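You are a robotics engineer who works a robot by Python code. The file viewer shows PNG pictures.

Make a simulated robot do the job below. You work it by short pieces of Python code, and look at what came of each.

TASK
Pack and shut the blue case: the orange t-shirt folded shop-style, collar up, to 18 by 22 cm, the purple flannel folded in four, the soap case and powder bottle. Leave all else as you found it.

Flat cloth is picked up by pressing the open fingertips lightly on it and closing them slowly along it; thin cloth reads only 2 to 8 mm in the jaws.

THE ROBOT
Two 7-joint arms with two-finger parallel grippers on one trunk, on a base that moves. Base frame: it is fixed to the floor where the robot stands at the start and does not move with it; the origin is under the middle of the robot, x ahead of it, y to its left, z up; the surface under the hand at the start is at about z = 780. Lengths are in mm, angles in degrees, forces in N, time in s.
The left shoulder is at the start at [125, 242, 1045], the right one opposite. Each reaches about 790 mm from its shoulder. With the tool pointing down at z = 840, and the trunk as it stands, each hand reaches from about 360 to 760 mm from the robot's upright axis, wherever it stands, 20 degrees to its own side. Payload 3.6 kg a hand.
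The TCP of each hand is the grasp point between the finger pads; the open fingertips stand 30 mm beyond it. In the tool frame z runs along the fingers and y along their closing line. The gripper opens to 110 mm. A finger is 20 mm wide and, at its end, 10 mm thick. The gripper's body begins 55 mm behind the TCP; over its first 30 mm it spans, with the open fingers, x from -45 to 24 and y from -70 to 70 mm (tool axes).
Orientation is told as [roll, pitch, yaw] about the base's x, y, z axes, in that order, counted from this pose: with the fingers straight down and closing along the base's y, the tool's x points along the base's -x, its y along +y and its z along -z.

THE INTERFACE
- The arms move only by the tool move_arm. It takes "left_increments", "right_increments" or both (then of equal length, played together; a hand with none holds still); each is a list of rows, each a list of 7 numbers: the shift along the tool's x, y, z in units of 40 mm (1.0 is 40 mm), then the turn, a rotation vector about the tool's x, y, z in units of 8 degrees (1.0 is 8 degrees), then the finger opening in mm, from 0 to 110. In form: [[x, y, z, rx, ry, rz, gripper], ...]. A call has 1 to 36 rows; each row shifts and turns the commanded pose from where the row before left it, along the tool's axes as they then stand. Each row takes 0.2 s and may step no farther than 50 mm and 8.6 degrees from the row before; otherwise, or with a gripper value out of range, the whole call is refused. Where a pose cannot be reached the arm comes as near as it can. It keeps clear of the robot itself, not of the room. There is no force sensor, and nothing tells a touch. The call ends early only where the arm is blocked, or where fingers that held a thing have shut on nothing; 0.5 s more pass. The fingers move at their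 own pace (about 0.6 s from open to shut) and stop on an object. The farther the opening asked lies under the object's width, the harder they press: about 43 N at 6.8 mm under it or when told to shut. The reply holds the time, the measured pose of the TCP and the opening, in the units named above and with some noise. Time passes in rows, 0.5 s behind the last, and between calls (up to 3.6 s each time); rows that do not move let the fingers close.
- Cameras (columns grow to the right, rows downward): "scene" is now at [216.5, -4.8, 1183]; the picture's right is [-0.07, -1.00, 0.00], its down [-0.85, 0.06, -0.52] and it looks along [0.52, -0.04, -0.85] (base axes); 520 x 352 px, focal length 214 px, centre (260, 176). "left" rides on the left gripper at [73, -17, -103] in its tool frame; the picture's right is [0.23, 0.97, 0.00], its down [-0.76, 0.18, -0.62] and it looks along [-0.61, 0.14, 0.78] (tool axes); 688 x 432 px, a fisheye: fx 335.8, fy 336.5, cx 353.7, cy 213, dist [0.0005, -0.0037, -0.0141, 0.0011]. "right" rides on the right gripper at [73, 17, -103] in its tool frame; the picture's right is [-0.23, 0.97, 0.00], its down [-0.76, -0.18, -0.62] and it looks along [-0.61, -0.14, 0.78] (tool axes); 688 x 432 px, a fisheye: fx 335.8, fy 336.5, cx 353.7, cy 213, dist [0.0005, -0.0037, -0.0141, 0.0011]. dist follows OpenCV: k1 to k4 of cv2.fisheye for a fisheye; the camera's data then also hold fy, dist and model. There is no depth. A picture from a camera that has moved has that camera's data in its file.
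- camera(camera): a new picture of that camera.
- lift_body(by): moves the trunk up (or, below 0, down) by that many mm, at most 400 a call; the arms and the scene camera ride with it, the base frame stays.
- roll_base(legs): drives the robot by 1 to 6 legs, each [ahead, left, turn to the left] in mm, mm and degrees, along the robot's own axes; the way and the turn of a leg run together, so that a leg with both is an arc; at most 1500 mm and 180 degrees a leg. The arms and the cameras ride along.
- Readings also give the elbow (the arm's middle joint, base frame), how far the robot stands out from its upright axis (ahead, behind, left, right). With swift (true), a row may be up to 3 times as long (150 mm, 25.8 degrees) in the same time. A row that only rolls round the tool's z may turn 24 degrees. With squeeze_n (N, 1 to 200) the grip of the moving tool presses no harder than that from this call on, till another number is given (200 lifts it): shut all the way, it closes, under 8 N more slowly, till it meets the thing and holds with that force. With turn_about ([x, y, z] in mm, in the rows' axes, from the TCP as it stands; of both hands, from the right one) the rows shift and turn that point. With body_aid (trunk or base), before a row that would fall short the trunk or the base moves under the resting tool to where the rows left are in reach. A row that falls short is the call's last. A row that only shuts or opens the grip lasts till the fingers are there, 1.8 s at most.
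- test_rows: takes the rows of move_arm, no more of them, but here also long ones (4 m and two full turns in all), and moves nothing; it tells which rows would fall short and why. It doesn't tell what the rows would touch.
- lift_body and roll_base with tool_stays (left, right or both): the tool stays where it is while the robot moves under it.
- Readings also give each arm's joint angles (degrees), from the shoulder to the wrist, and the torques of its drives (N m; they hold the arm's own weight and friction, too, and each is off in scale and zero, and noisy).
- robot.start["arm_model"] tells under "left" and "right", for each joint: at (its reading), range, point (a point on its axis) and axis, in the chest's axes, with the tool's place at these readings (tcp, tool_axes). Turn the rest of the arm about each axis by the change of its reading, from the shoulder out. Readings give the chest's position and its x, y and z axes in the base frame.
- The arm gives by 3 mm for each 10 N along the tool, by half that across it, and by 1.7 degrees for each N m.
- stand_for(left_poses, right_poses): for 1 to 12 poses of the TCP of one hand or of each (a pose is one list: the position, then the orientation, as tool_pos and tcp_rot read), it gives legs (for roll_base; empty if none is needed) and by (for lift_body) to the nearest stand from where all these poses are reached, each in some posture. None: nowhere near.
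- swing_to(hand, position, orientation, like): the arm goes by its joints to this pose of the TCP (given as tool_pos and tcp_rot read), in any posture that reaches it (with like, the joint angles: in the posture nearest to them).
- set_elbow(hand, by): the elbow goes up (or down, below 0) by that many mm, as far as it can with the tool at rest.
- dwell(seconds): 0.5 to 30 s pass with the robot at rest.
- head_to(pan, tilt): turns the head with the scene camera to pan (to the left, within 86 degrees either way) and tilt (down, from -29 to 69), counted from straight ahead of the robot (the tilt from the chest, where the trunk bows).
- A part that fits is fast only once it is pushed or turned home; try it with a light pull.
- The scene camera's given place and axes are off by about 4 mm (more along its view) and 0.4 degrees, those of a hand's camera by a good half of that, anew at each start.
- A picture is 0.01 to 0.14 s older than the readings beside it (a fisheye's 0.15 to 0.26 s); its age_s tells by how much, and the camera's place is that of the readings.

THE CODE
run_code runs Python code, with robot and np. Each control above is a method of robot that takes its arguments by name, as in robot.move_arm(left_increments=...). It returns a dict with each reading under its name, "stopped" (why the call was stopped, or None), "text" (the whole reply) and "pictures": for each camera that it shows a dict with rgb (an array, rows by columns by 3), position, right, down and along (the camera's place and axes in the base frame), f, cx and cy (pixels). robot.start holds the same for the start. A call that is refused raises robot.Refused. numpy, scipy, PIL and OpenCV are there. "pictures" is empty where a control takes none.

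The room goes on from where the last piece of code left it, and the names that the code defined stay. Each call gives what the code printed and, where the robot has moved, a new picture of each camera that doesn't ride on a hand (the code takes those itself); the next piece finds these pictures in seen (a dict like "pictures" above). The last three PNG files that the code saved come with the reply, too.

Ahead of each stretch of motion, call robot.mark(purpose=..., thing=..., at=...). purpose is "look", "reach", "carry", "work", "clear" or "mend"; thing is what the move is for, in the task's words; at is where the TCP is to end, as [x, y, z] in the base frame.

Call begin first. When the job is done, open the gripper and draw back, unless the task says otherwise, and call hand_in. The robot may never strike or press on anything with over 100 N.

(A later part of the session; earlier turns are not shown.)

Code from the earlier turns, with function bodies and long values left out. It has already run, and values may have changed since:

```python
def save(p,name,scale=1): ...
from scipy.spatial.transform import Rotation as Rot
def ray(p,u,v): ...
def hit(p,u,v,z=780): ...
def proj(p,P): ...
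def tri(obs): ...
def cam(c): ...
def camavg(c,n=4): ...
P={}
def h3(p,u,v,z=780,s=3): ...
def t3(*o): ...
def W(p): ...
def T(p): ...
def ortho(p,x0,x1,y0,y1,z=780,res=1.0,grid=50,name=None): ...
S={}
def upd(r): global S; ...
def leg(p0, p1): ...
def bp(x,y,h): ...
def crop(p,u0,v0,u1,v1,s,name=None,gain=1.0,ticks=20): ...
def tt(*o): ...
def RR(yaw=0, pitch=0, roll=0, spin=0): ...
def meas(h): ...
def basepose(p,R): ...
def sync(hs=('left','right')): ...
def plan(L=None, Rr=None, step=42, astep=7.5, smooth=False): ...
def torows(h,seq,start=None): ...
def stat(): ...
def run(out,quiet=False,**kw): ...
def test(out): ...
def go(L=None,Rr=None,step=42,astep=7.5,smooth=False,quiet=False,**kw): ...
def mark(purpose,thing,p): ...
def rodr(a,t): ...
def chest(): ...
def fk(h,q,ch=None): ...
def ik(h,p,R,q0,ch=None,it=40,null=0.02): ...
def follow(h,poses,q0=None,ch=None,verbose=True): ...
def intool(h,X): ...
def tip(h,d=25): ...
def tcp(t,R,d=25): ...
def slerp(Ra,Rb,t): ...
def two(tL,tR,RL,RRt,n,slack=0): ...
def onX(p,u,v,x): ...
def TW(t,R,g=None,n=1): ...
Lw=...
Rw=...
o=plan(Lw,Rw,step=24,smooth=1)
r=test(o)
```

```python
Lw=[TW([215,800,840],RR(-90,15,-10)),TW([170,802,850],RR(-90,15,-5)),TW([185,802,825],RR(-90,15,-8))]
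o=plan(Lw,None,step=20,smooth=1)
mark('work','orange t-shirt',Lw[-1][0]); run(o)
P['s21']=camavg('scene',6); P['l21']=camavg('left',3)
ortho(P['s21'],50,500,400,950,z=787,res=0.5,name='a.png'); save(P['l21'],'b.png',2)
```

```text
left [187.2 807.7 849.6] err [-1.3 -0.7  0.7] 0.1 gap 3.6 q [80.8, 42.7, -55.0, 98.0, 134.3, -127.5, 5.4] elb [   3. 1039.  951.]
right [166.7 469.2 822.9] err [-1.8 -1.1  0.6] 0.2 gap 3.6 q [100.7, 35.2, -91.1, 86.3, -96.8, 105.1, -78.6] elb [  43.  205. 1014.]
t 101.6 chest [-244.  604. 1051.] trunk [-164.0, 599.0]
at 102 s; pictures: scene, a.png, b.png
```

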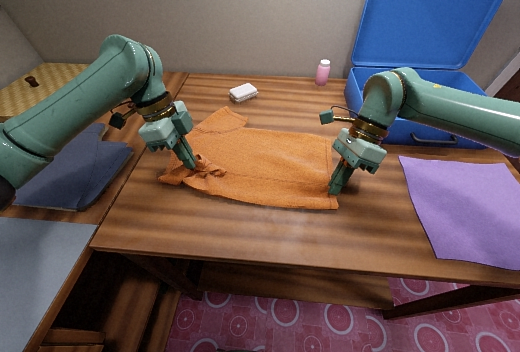

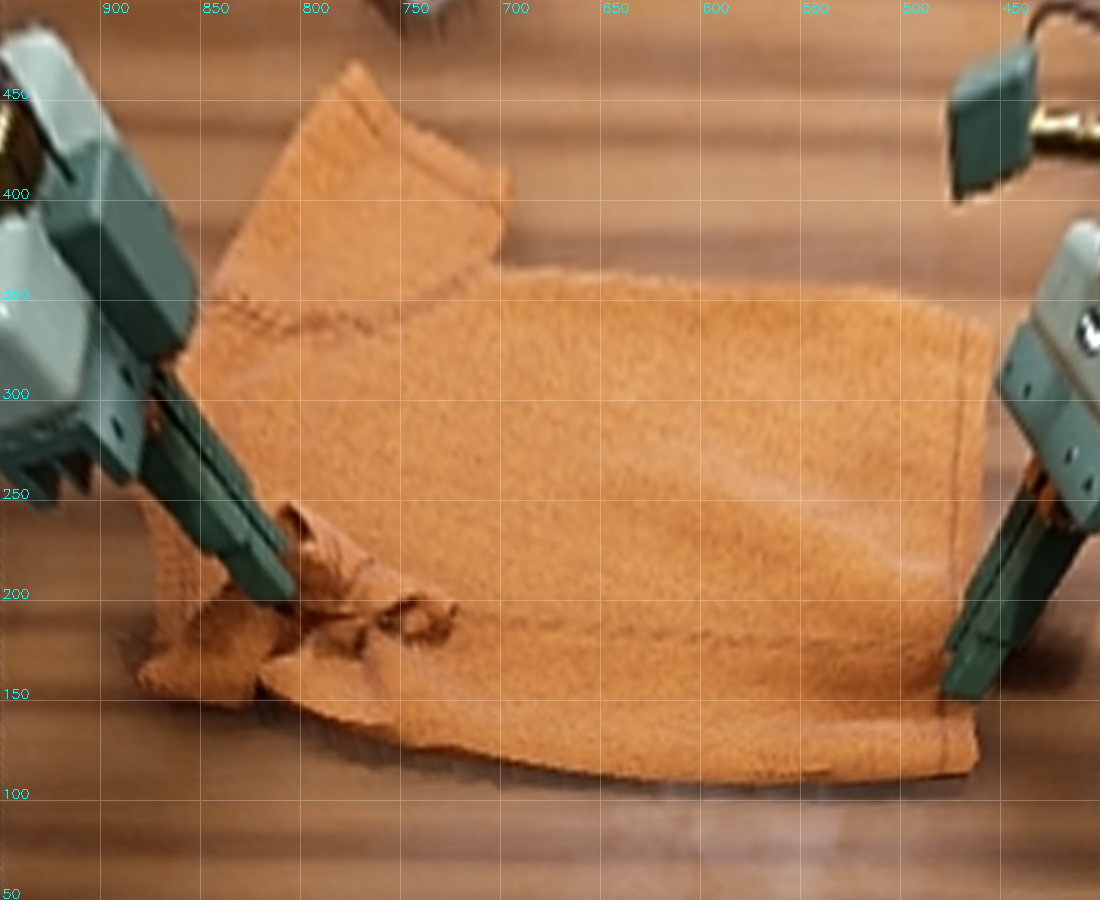

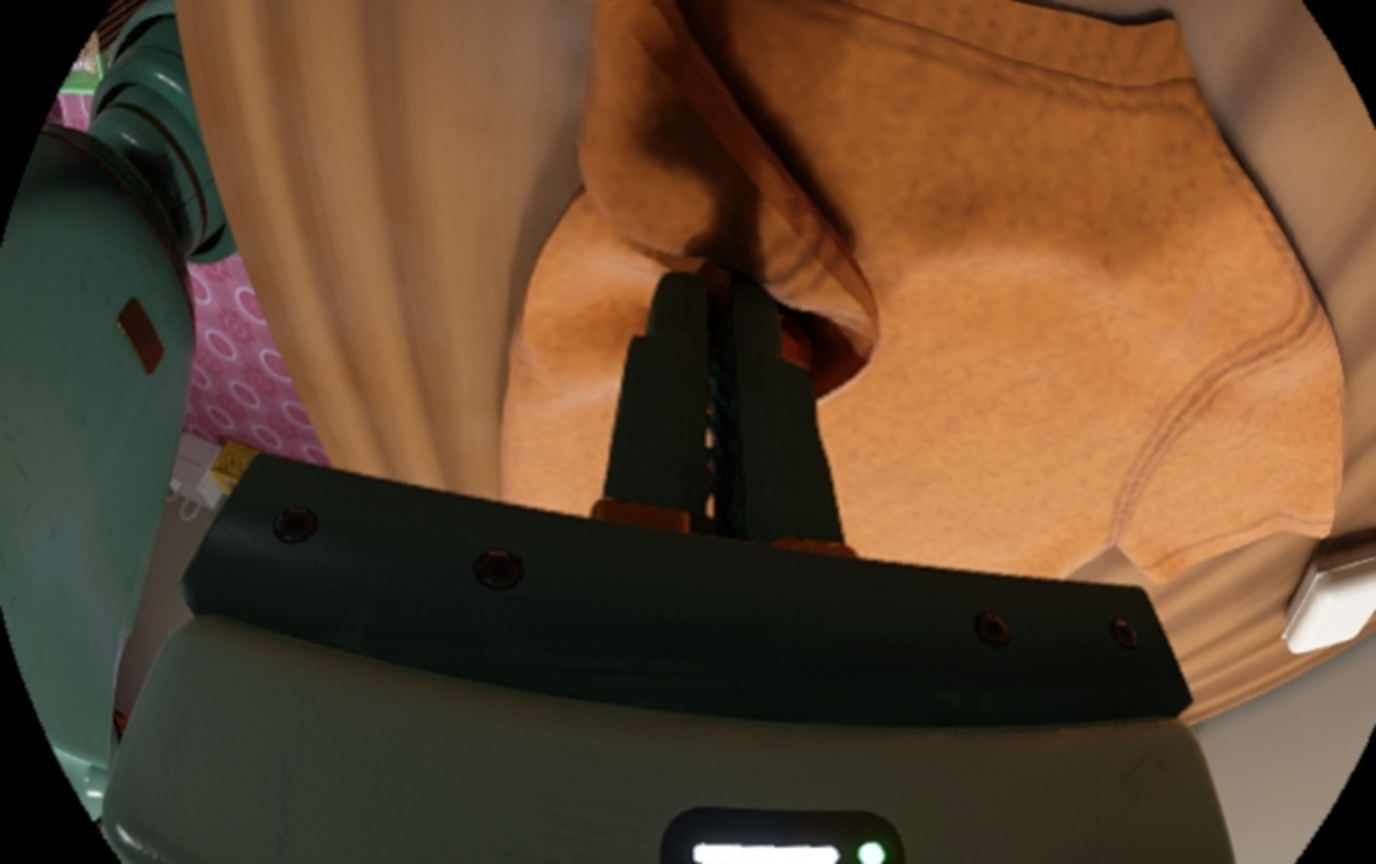

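```python
Lw=[TW([160,808,870],RR(-40,10,0)),TW([110,815,895],RR(20,0,0)),TW([70,818,885],RR(65,0,0))]
follow('left',Lw+[TW([140,810,890],RR(65,0,0)),TW([230,800,810],RR(65,0,0))])
o=plan(Lw,None,step=20,astep=8,smooth=1); r=test(o); print(len(o['left']))
```

```text
left [157. 811. 895.] err 0.0 [  91.   51.  -63.  118.  125. -121.   66.] elb [ -11. 1070.  998.]
left [110. 815. 920.] err 0.0 [ 121.   52.  -93.  122.  138. -112.  126.] elb [ -17. 1075. 1094.]
left [ 70. 818. 910.] err 0.0 [ 152.   48. -130.  131.  134.  -82.  158.] elb [ -54. 1064. 1191.]
left [140. 810. 915.] err 0.0 [ 145.   43. -126.  115.  137.  -86.  151.] elb [ -20. 1039. 1182.]
left [230. 800. 835.] err 0.0 [ 125.   34. -119.   92.  129.  -84.  141.] elb [  39.  999. 1113.]
every row is in reach
21
at 102 s; pictures: scene
```

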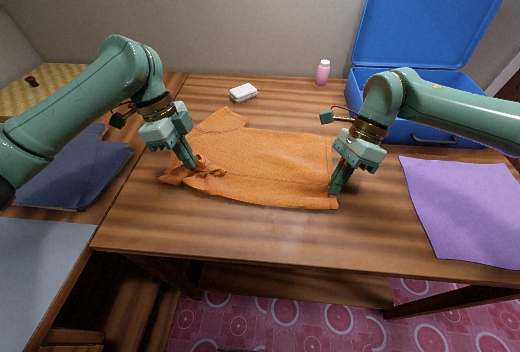

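```python
Lw=[TW([155,805,868],RR(-40,10,0)),TW([100,810,892],RR(15,0,0)),TW([45,812,888],RR(62,0,0))]
Rw=[TW([143,480,820],RR(-90,-20,-20)),TW([120,482,832],RR(-90,-20,-14)),TW([98,484,834],RR(-90,-20,-8))]
o=plan(Lw,Rw,step=20,astep=8,smooth=1); r=test(o)
if 'every row' in r['text']:
    mark('mend','orange t-shirt',Lw[-1][0]); run(o)
    P['s22']=camavg('scene',6); P['l22']=camavg('left',3); P['r22']=camavg('right',3)
    save(P['s22'],'a.png',3); save(P['l22'],'b.png',2); save(P['r22'],'c.png',1.5)
```

```text
every row is in reach
left [ 43.4 810.8 912.9] err [-1.6 -1.2 -0.1] 0.2 gap 3.6 q [133.1, 55.7, -104.9, 136.7, 136.5, -101.7, 172.2] elb [ -42. 1087. 1125.]
right [100.  474.3 858.2] err [-1.5 -1.2  0.9] 0.3 gap 3.3 q [100.9, 48.0, -84.2, 118.9, -106.0, 92.2, -49.5] elb [   3.  149. 1022.]
t 106.0 chest [-244.  604. 1050.] trunk [-164.0, 599.0]
at 106 s; pictures: scene, a.png, b.png, c.png
```

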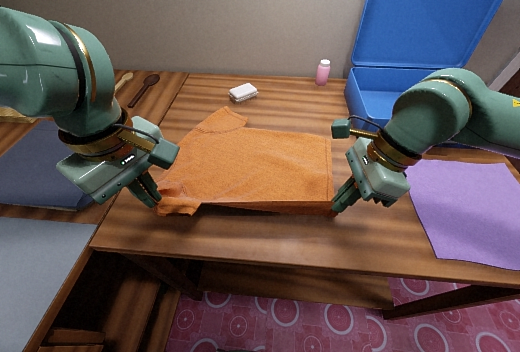

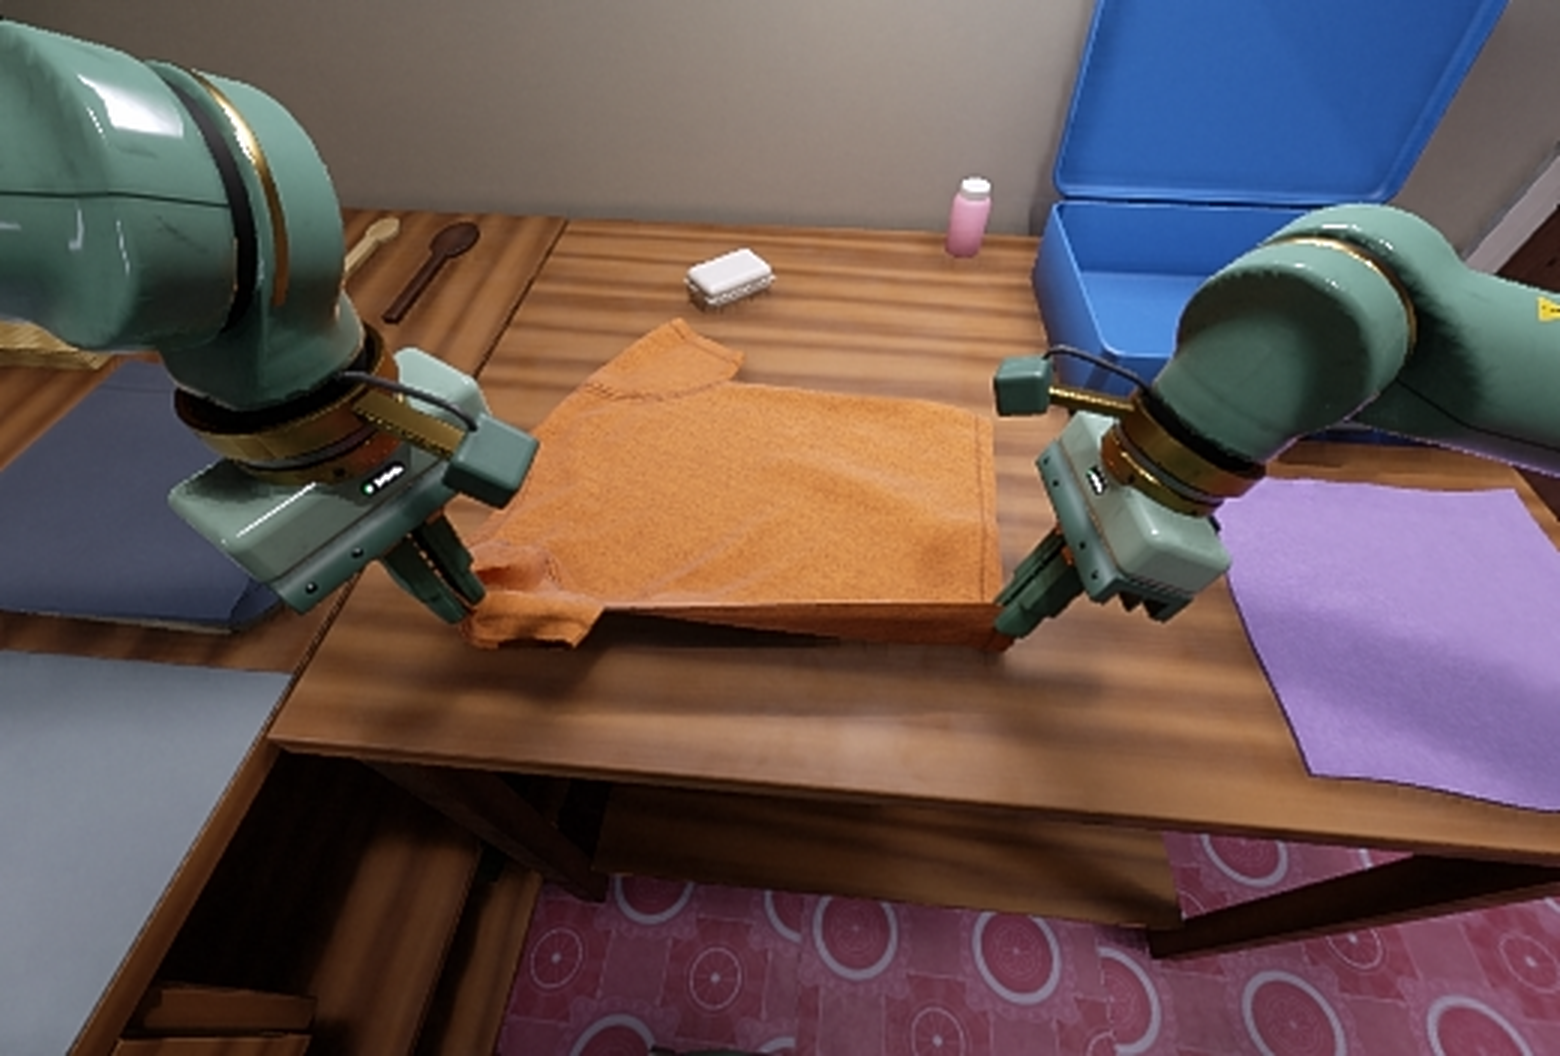

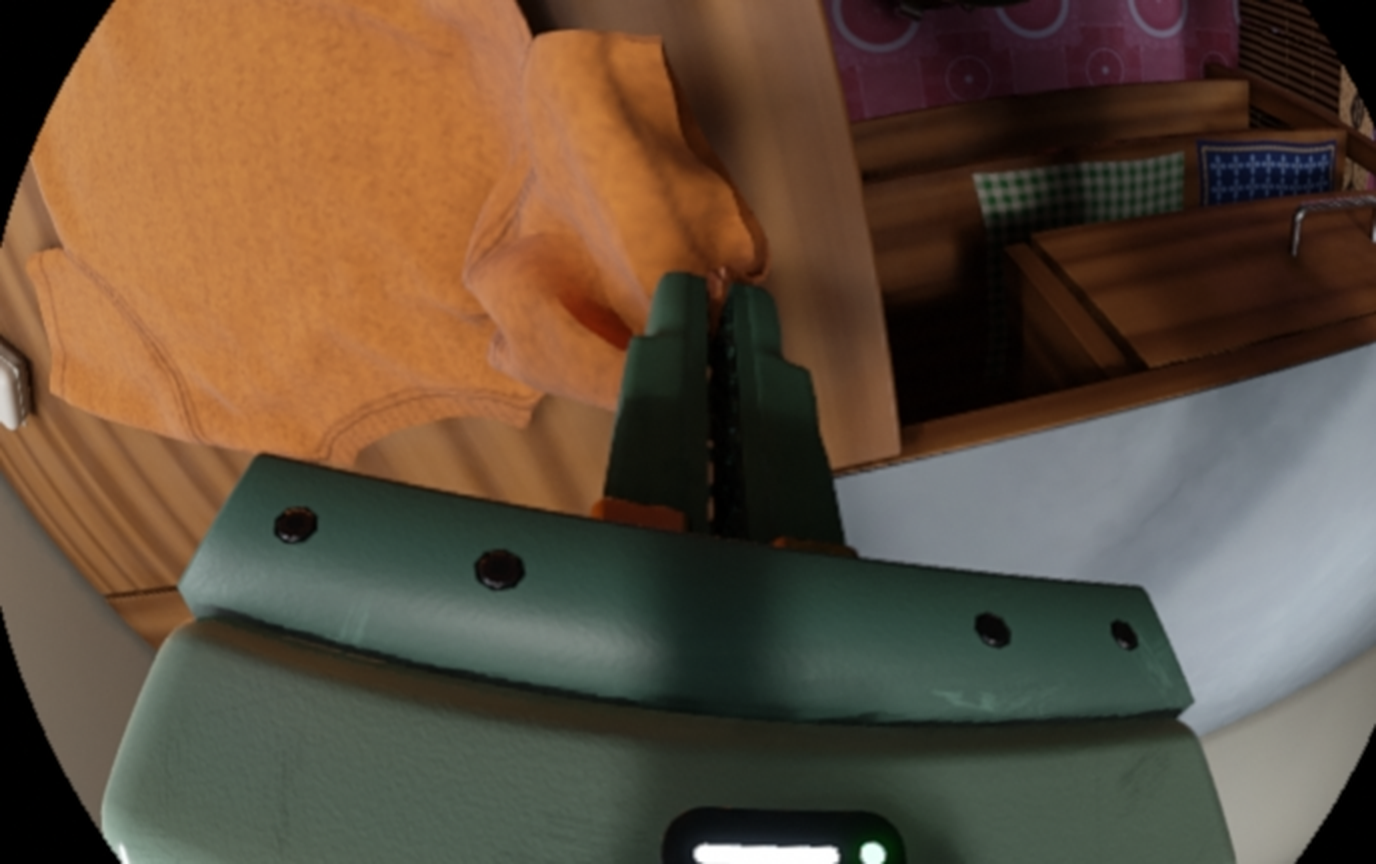

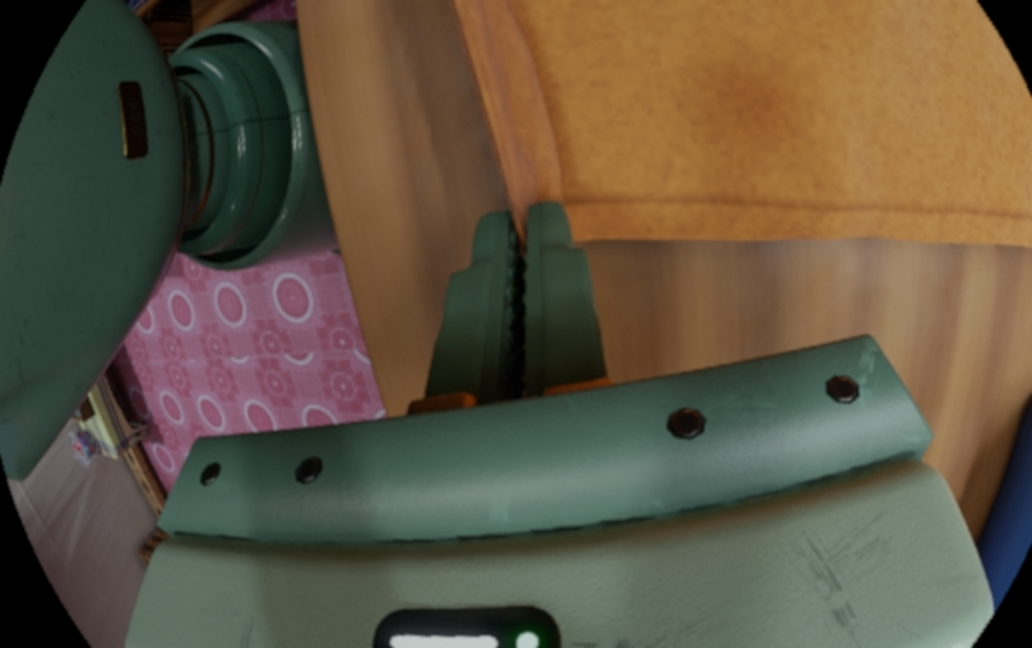

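```python
def RL(yaw,lx=0,ly=0):
    v=np.array([np.tan(np.radians(lx)),np.tan(np.radians(ly)),-1.]); v/=np.linalg.norm(v)
    ax=np.cross([0,0,-1.],v); s=np.linalg.norm(ax)
    Q=Rot.from_rotvec(ax/s*np.arcsin(s)).as_matrix() if s>1e-9 else np.eye(3)
    return Q@RR(yaw)
Lw=[TW([0,816,865],RL(55,-15,0)),TW([-38,818,822],RL(50,-28,0))]
Rw=[TW([72,485,825],RR(-90,-20,-6)),TW([46,486,804],RR(-90,-20,-6))]
follow('left',Lw)
o=plan(Lw,Rw,step=20,astep=8,smooth=1); r=test(o)
if 'every row' in r['text']:
    mark('mend','orange t-shirt',Lw[-1][0]); run(o)
    P['s23']=camavg('scene',6); P['l23']=camavg('left',3)
    ortho(P['s23'],-80,500,400,950,z=787,res=0.55,name='a.png'); save(P['l23'],'b.png',2)
```

```text
left [  6. 816. 889.] err 0.0 [ 136.   54. -116.  135.  145.  -97.  158.] elb [ -40. 1083. 1131.]
left [-26. 818. 844.] err 0.0 [ 126.   54. -118.  134.  146.  -97.  151.] elb [ -25. 1081. 1097.]
every row is in reach
left [-28.3 817.1 844.7] err [-2.  -0.9  0.6] 0.2 gap 3.6 q [119.3, 55.3, -110.7, 134.2, 146.7, -102.0, 155.4] elb [ -26. 1086. 1076.]
right [ 46.2 476.4 828.2] err [-2.4 -1.1  0.8] 0.2 gap 3.3 q [95.7, 51.9, -85.5, 131.9, -113.5, 86.7, -38.2] elb [ -15.  134. 1004.]
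t 108.0 chest [-244.  604. 1050.] trunk [-164.0, 599.0]
at 108 s; pictures: scene, a.png, b.png
```

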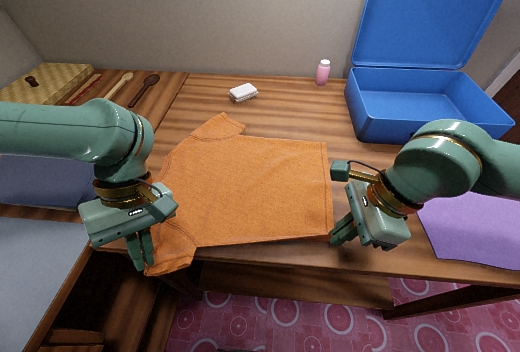

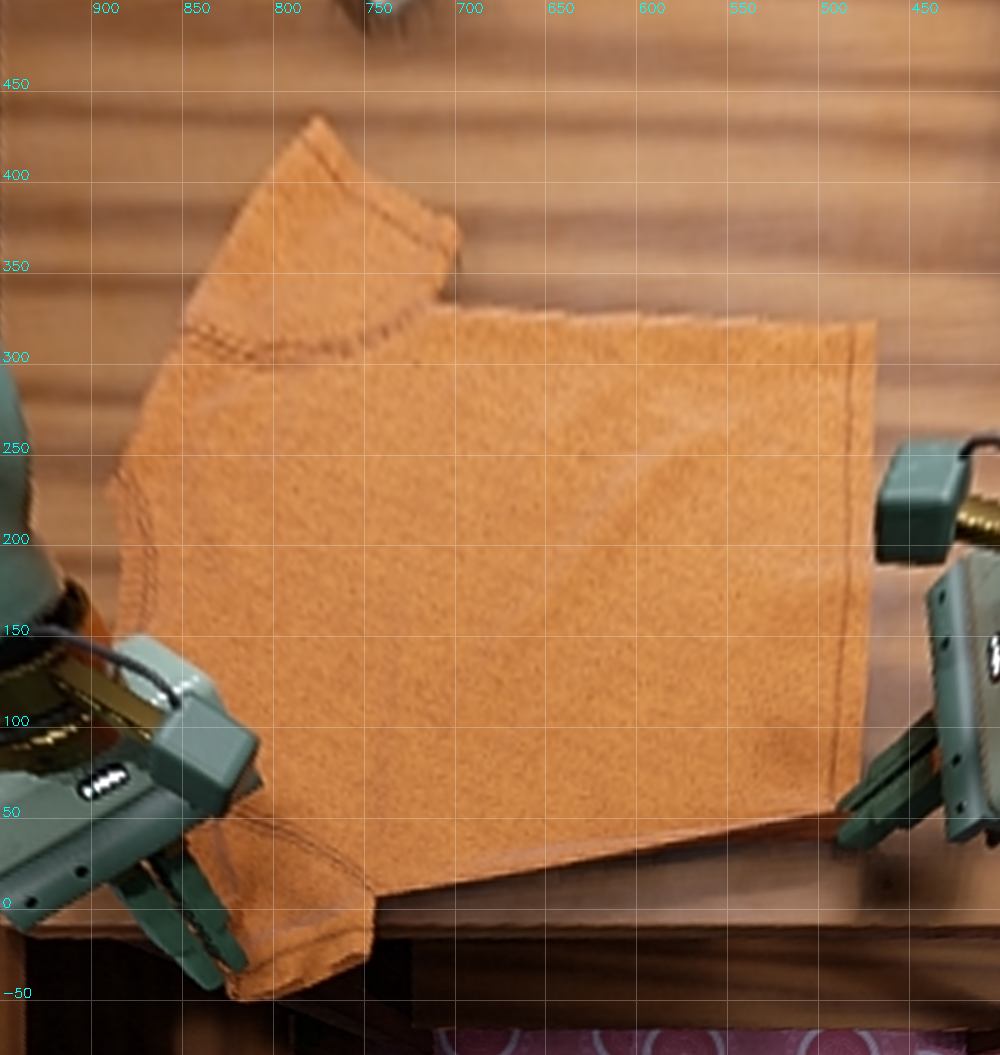

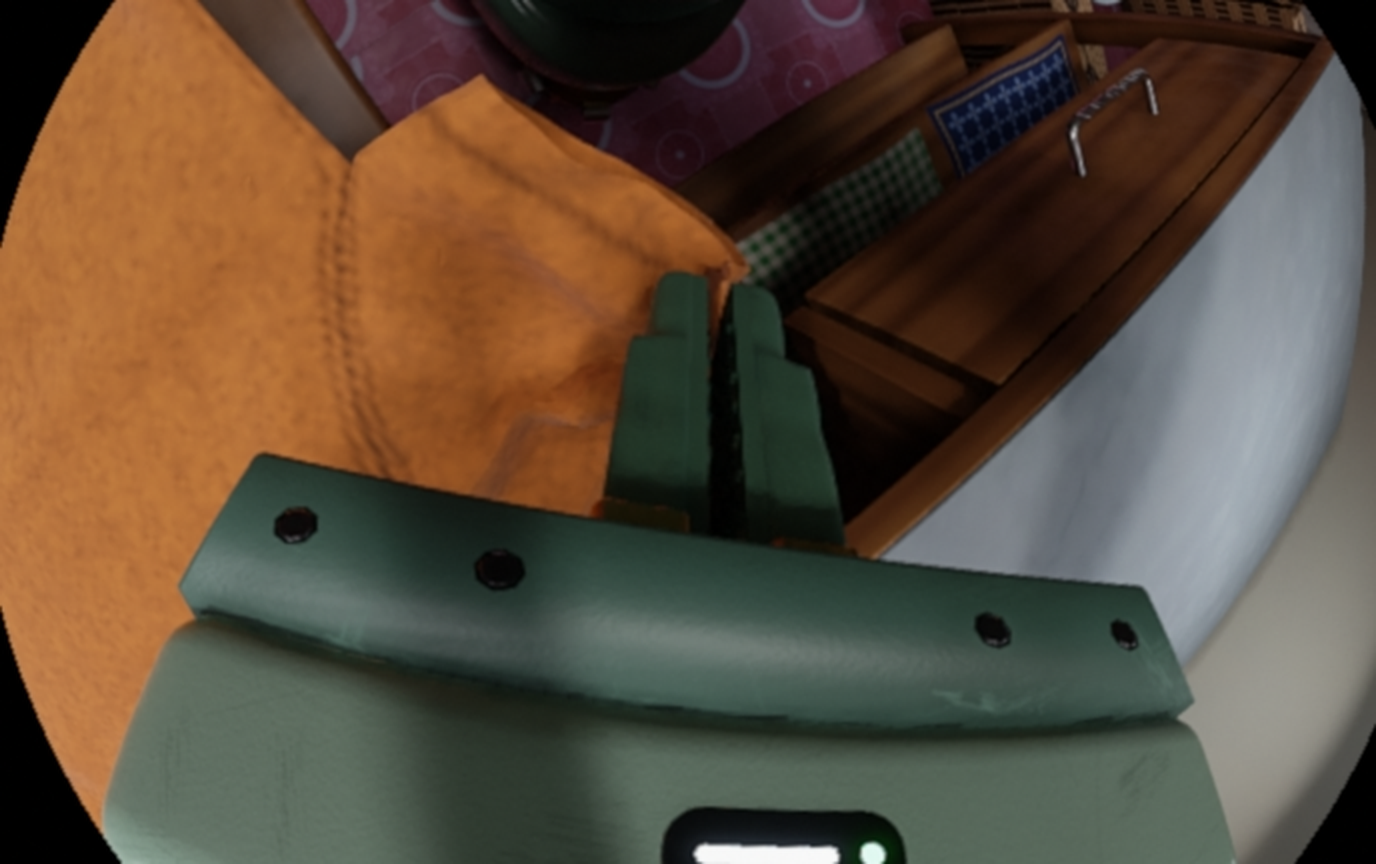

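```python
Lw=[TW([15,817,878],RL(56,-20,0)),TW([85,815,897],RL(64,-12,0)),TW([155,812,868],RL(72,-10,0)),TW([196,810,812],RL(78,-12,0))]
Rw=[TW([58,486,818],RR(-90,-20,-10)),TW([82,485,826],RR(-90,-20,-15)),TW([106,484,818],RR(-90,-20,-20)),TW([121,483,801],RR(-90,-20,-25))]
follow('left',Lw)
o=plan(Lw,Rw,step=22,astep=8,smooth=1); r=test(o)
if 'every row' in r['text']:
    mark('work','orange t-shirt',Lw[-1][0]); run(o)
    P['s24']=camavg('scene',6); P['l24']=camavg('left',3)
    ortho(P['s24'],0,500,400,950,z=790,res=0.5,name='a.png'); save(P['l24'],'b.png',2)
```

```text
left [ 24. 817. 901.] err 0.0 [ 141.   50. -122.  128.  153.  -97.  151.] elb [ -34. 1068. 1155.]
left [ 90. 815. 921.] err 0.0 [ 145.   45. -125.  118.  151.  -95.  152.] elb [ -27. 1048. 1178.]
left [159. 812. 893.] err 0.0 [ 138.   38. -125.  103.  147.  -92.  151.] elb [   8. 1019. 1162.]
left [201. 810. 836.] err 0.0 [ 127.   33. -124.   90.  144.  -91.  151.] elb [  40.  994. 1121.]
every row is in reach
left [199.5 809.3 836.8] err [-1.7 -0.7  0.3] 0.3 gap 3.6 q [118.1, 36.8, -109.8, 90.2, 140.0, -102.2, 159.5] elb [  39. 1009. 1084.]
right [130.  473.9 822.7] err [-1.6 -1.3  0.4] 0.2 gap 3.3 q [98.9, 39.1, -89.1, 97.0, -97.2, 102.2, -70.7] elb [  32.  187. 1006.]
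t 111.7 chest [-243.  603. 1049.] trunk [-164.0, 599.0]
at 112 s; pictures: scene, a.png, b.png
```

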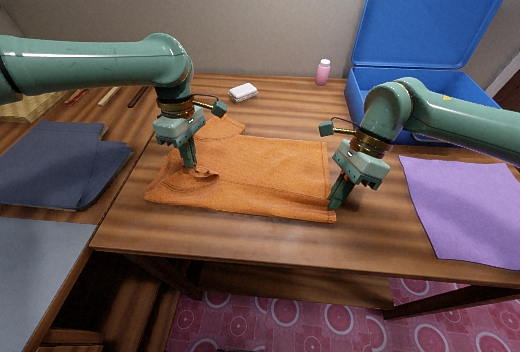

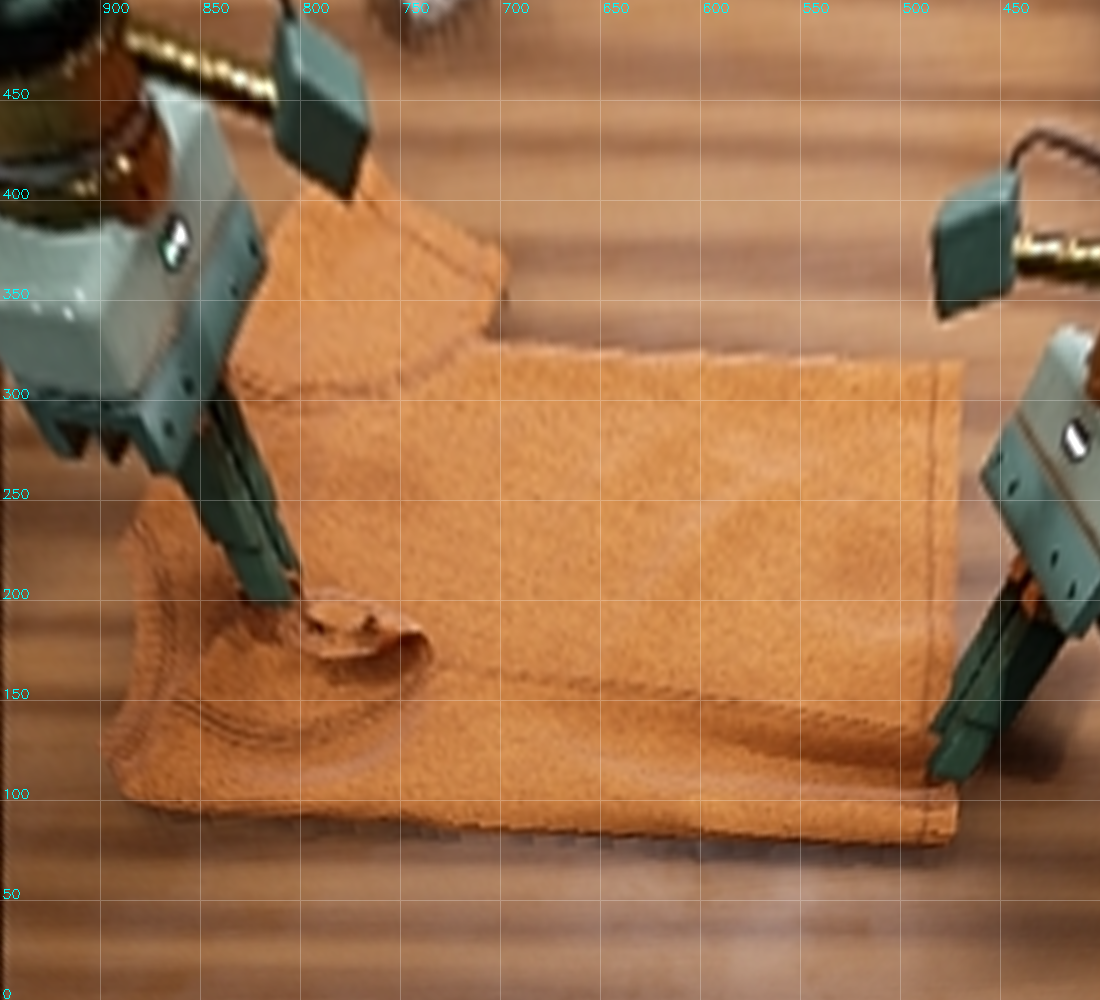

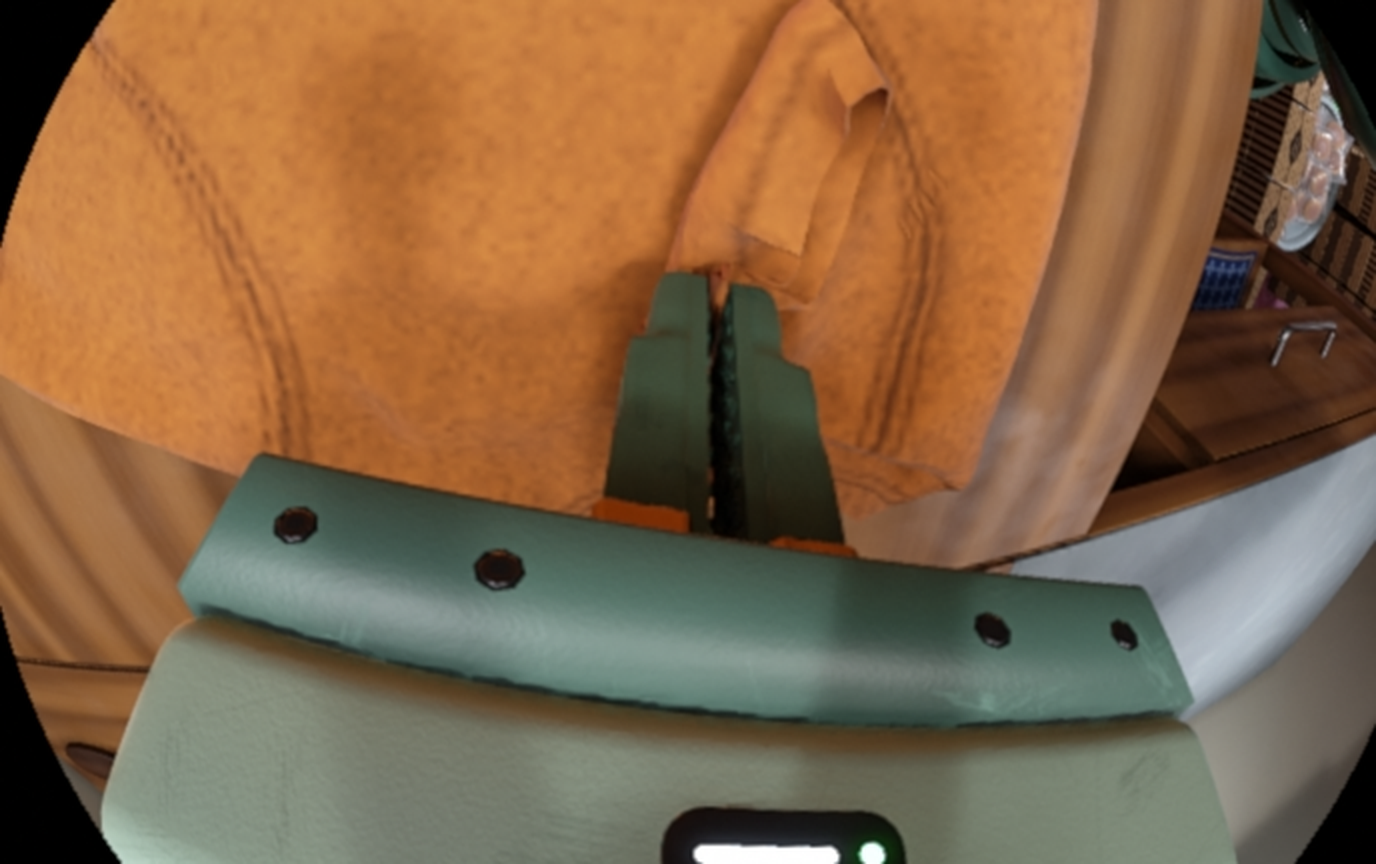

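```python
mark('clear','orange t-shirt',[270,800,900])
Lw=[(None,None,0),(None,None,22,2),TW([228,808,814],RL(75,-12,0),24),TW([262,800,870],RL(62,-4,0),40)]
Rw=[TW([131,483,801],RR(-90,-20,-25),0),(None,None,20,2),TW([150,478,822],RR(-90,-20,-20),24),TW([215,474,868],RR(-90,-14,-4),40)]
go(Lw,Rw,step=25,astep=8)
mark('reach','orange t-shirt',[410,765,815])
r=upd(robot.roll_base(legs=[[65,0,0]])); sync(); stat(); print(T(list(S['robot x, y, heading'][:2])+[0]),S['robot x, y, heading'],S['stands out'])
P['s25']=camavg('scene',6); P['l25']=camavg('left',3); P['r25']=camavg('right',3)
ortho(P['s25'],0,500,400,950,z=788,res=0.5,name='a.png'); save(P['l25'],'b.png',1.5); save(P['r25'],'c.png',1.5)
```

```text
left [262.7 799.9 895.4] err [-1.  -0.1  0.5] 0.5 gap 39.6 q [120.2, 31.3, -103.4, 78.0, 139.3, -108.1, 142.0] elb [  51.  983. 1100.]
right [215.4 466.7 892.6] err [-1.3 -1.3  0.4] 0.4 gap 40.5 q [110.5, 36.4, -88.5, 92.1, -107.4, 101.3, -66.2] elb [  42.  199. 1060.]
t 114.6 chest [-243.  604. 1049.] trunk [-164.0, 599.0]
left [327.2 799.8 895.6] err [0. 0. 0.] 0.0 gap 39.6 q [120.1, 31.3, -103.4, 78.1, 139.4, -108.0, 142.0] elb [ 117.  983. 1100.]
right [280.1 466.2 892.3] err [0. 0. 0.] 0.0 gap 40.5 q [110.4, 36.4, -88.5, 92.2, -107.4, 101.2, -66.2] elb [ 108.  199. 1059.]
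t 116.4 chest [-178.  603. 1049.] trunk [-163.0, 600.0]
[-287.30560089  601.07375729    0.        ] [796.1, 566.4, -68.4] [680.0, 330.0, 450.0, 470.0]
at 116 s; pictures: scene, a.png, b.png, c.png
```

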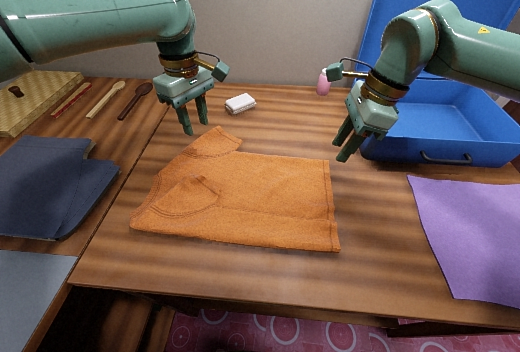

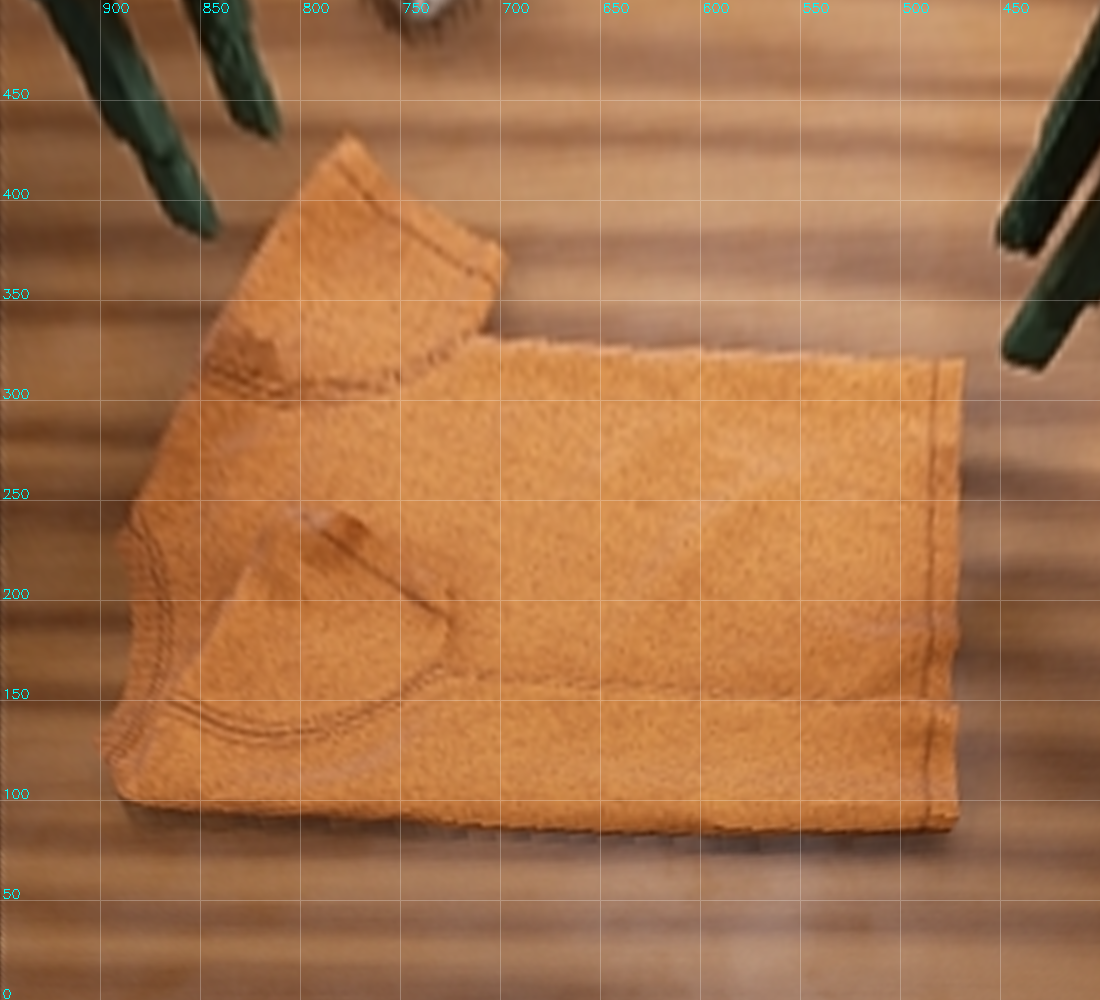

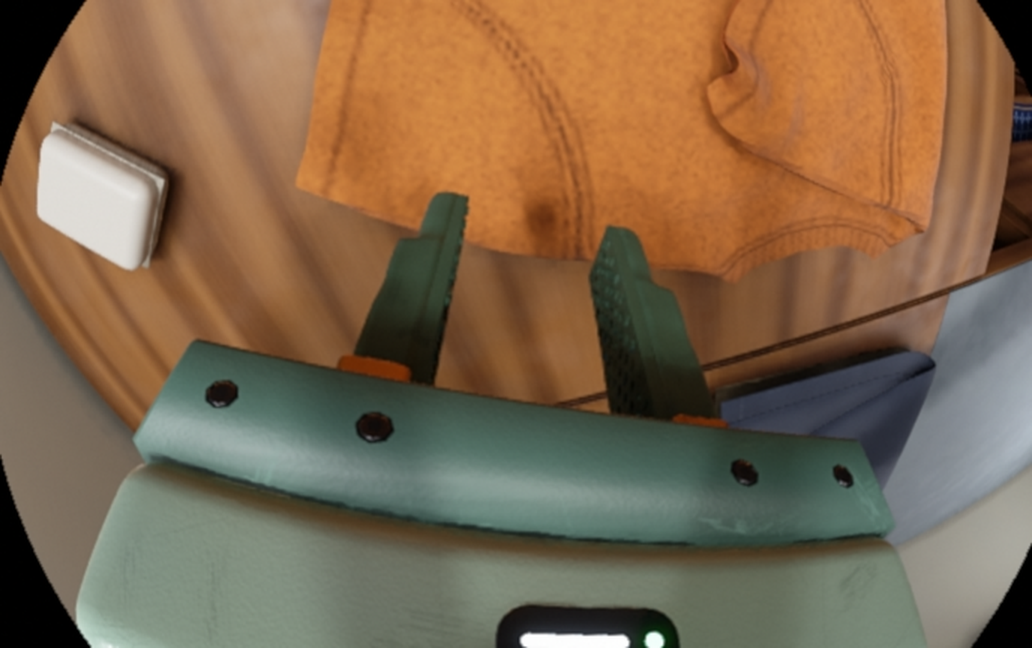

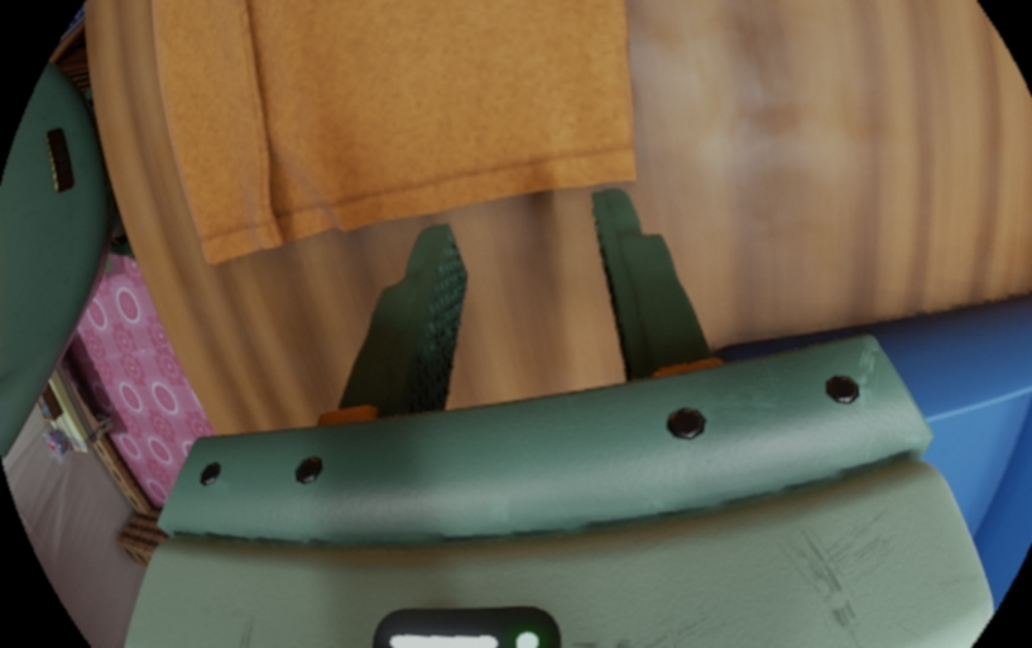

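```python
def ht(p,u,v,z=786): return np.round(T(hit(p,u,v,z)),1)
print('cuff',ht(P['l25'],297/1.5,186/1.5),ht(P['s25'],219.5,126),'hem',ht(P['r25'],636/1.5,180/1.5),ht(P['s25'],329,160))
RLg=RL(72,-3.5,0); RRg=RL(-90,-3.5,0)
Lw=[([412,772,845],RLg,44),([414,772,816],RLg,44,2)]
Rw=[([312,483,842],RRg,40),([313,483,815],RRg,40,2)]
follow('left',Lw);follow('right',Rw); test(plan(Lw,Rw));
```

```text
cuff [427.9 781.2 786. ] [430.6 772.4 786. ] hem [315.4 473.  786. ] [321.2 465.9 786. ]
left [412. 772. 845.] err 0.0 [ 108.   11.  -97.   37.  133. -110.  133.] elb [ 153.  873. 1047.]
left [414. 772. 816.] err 0.0 [ 106.    9.  -98.   34.  131. -106.  130.] elb [ 153.  866. 1031.]
right [312. 483. 842.] err 0.0 [ 111.   23.  -99.   79. -115.  104.  -67.] elb [ 137.  264. 1060.]
right [313. 483. 815.] err 0.0 [ 108.   23.  -99.   79. -115.  101.  -66.] elb [ 138.  266. 1045.]
every row is in reach
at 116 s; pictures: scene
```

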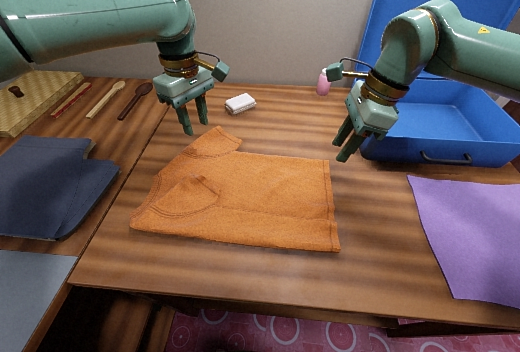

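```python
Lw=[([415,776,845],RLg,44),([418,776,812],RLg,44,3)]
Rw=[([306,487,842],RRg,40),([308,487,812],RRg,40,3)]
mark('reach','orange t-shirt',Lw[-1][0]); go(Lw,Rw,step=30,smooth=1)
P['l26']=cam('left'); P['r26']=cam('right'); save(P['l26'],'a.png',1.5); save(P['r26'],'b.png',1.5)
```

```text
left [417.3 776.2 817.5] err [-0.7  0.2  5.5] 0.5 gap 43.2 q [106.6, 8.6, -101.4, 32.2, 133.5, -104.1, 127.7] elb [ 154.  863. 1035.]
right [307.7 487.  814.9] err [-0.3  0.   2.9] 0.4 gap 40.5 q [107.8, 23.3, -98.4, 80.1, -116.2, 100.7, -64.8] elb [ 138.  264. 1043.]
t 118.3 chest [-180.  603. 1050.] trunk [-163.0, 600.0]
at 118 s; pictures: scene, a.png, b.png
```

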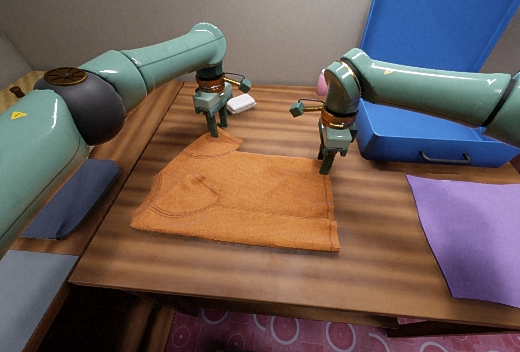

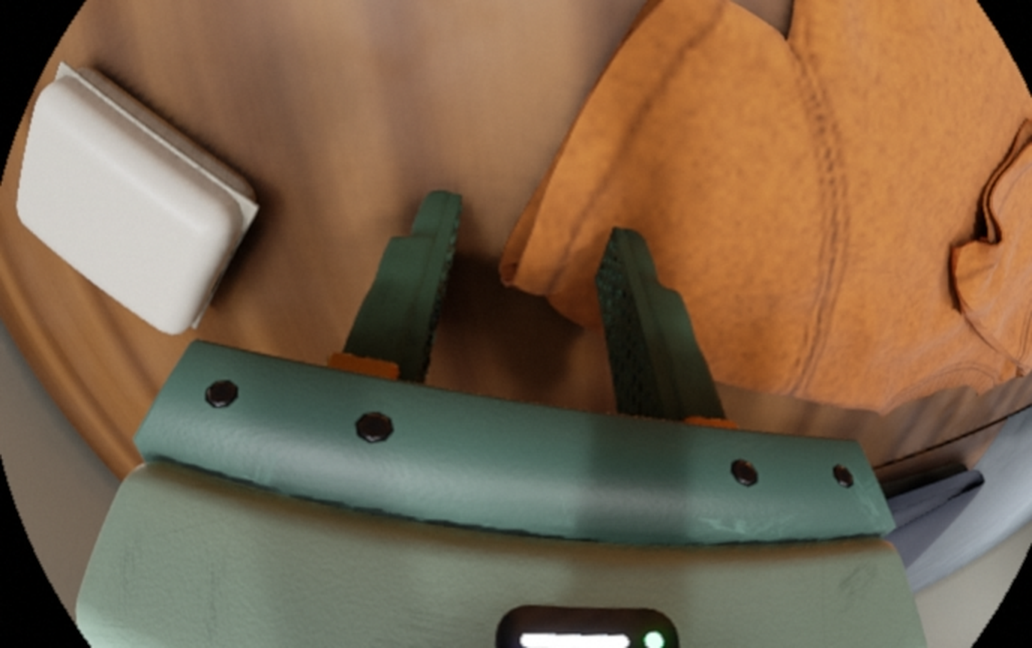

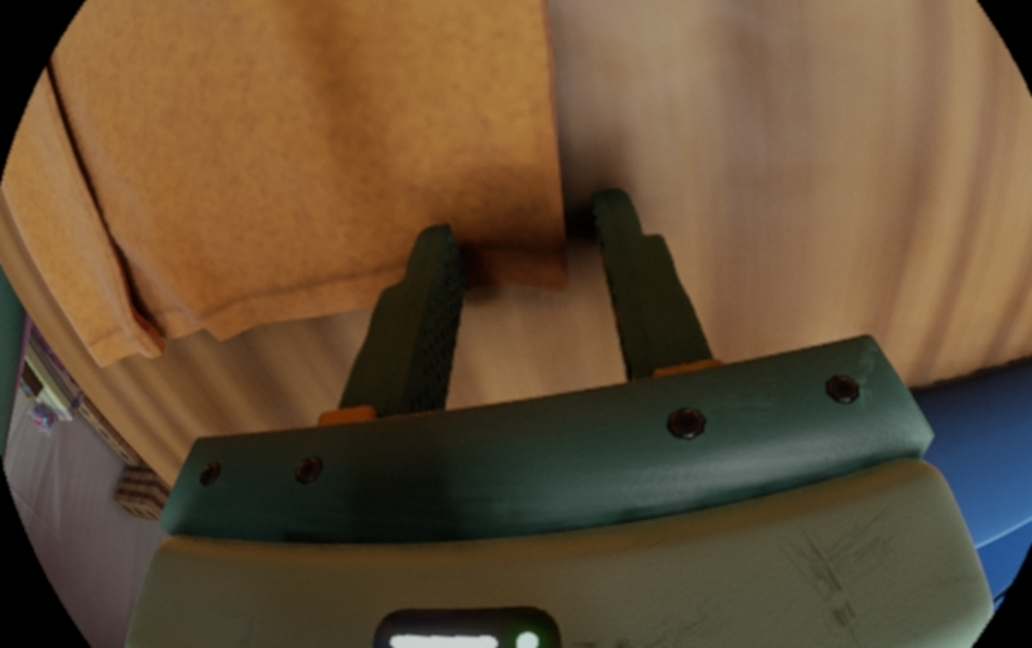

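```python
cl=RLg[:,1].copy(); cl[2]=0
pL=np.array([418,776,813.])+cl*13; pR=np.array([296,487,811.5])
mark('work','orange t-shirt',pL)
go([(pL,None,13,5),(None,None,0,1)],[(pR,None,13,5),(None,None,0,1)])
P['l27']=cam('left'); P['r27']=cam('right'); save(P['l27'],'a.png',1.5); save(P['r27'],'b.png',1.5)
P['s27']=camavg('scene',4); ortho(P['s27'],0,500,400,950,z=788,res=0.5,name='c.png');
```

```text
left [405.1 779.6 817. ] err [-0.5 -0.4  4. ] 0.3 gap 3.3 q [107.8, 13.7, -102.1, 42.6, 132.8, -102.8, 132.4] elb [ 150.  891. 1041.]
right [296.3 487.1 815.2] err [0.3 0.1 3.7] 0.1 gap 3.9 q [108.2, 24.4, -98.6, 83.6, -116.6, 101.1, -62.8] elb [ 136.  258. 1044.]
t 124.6 chest [-179.  603. 1050.] trunk [-163.0, 600.0]
at 125 s; pictures: scene, a.png, b.png, c.png
```

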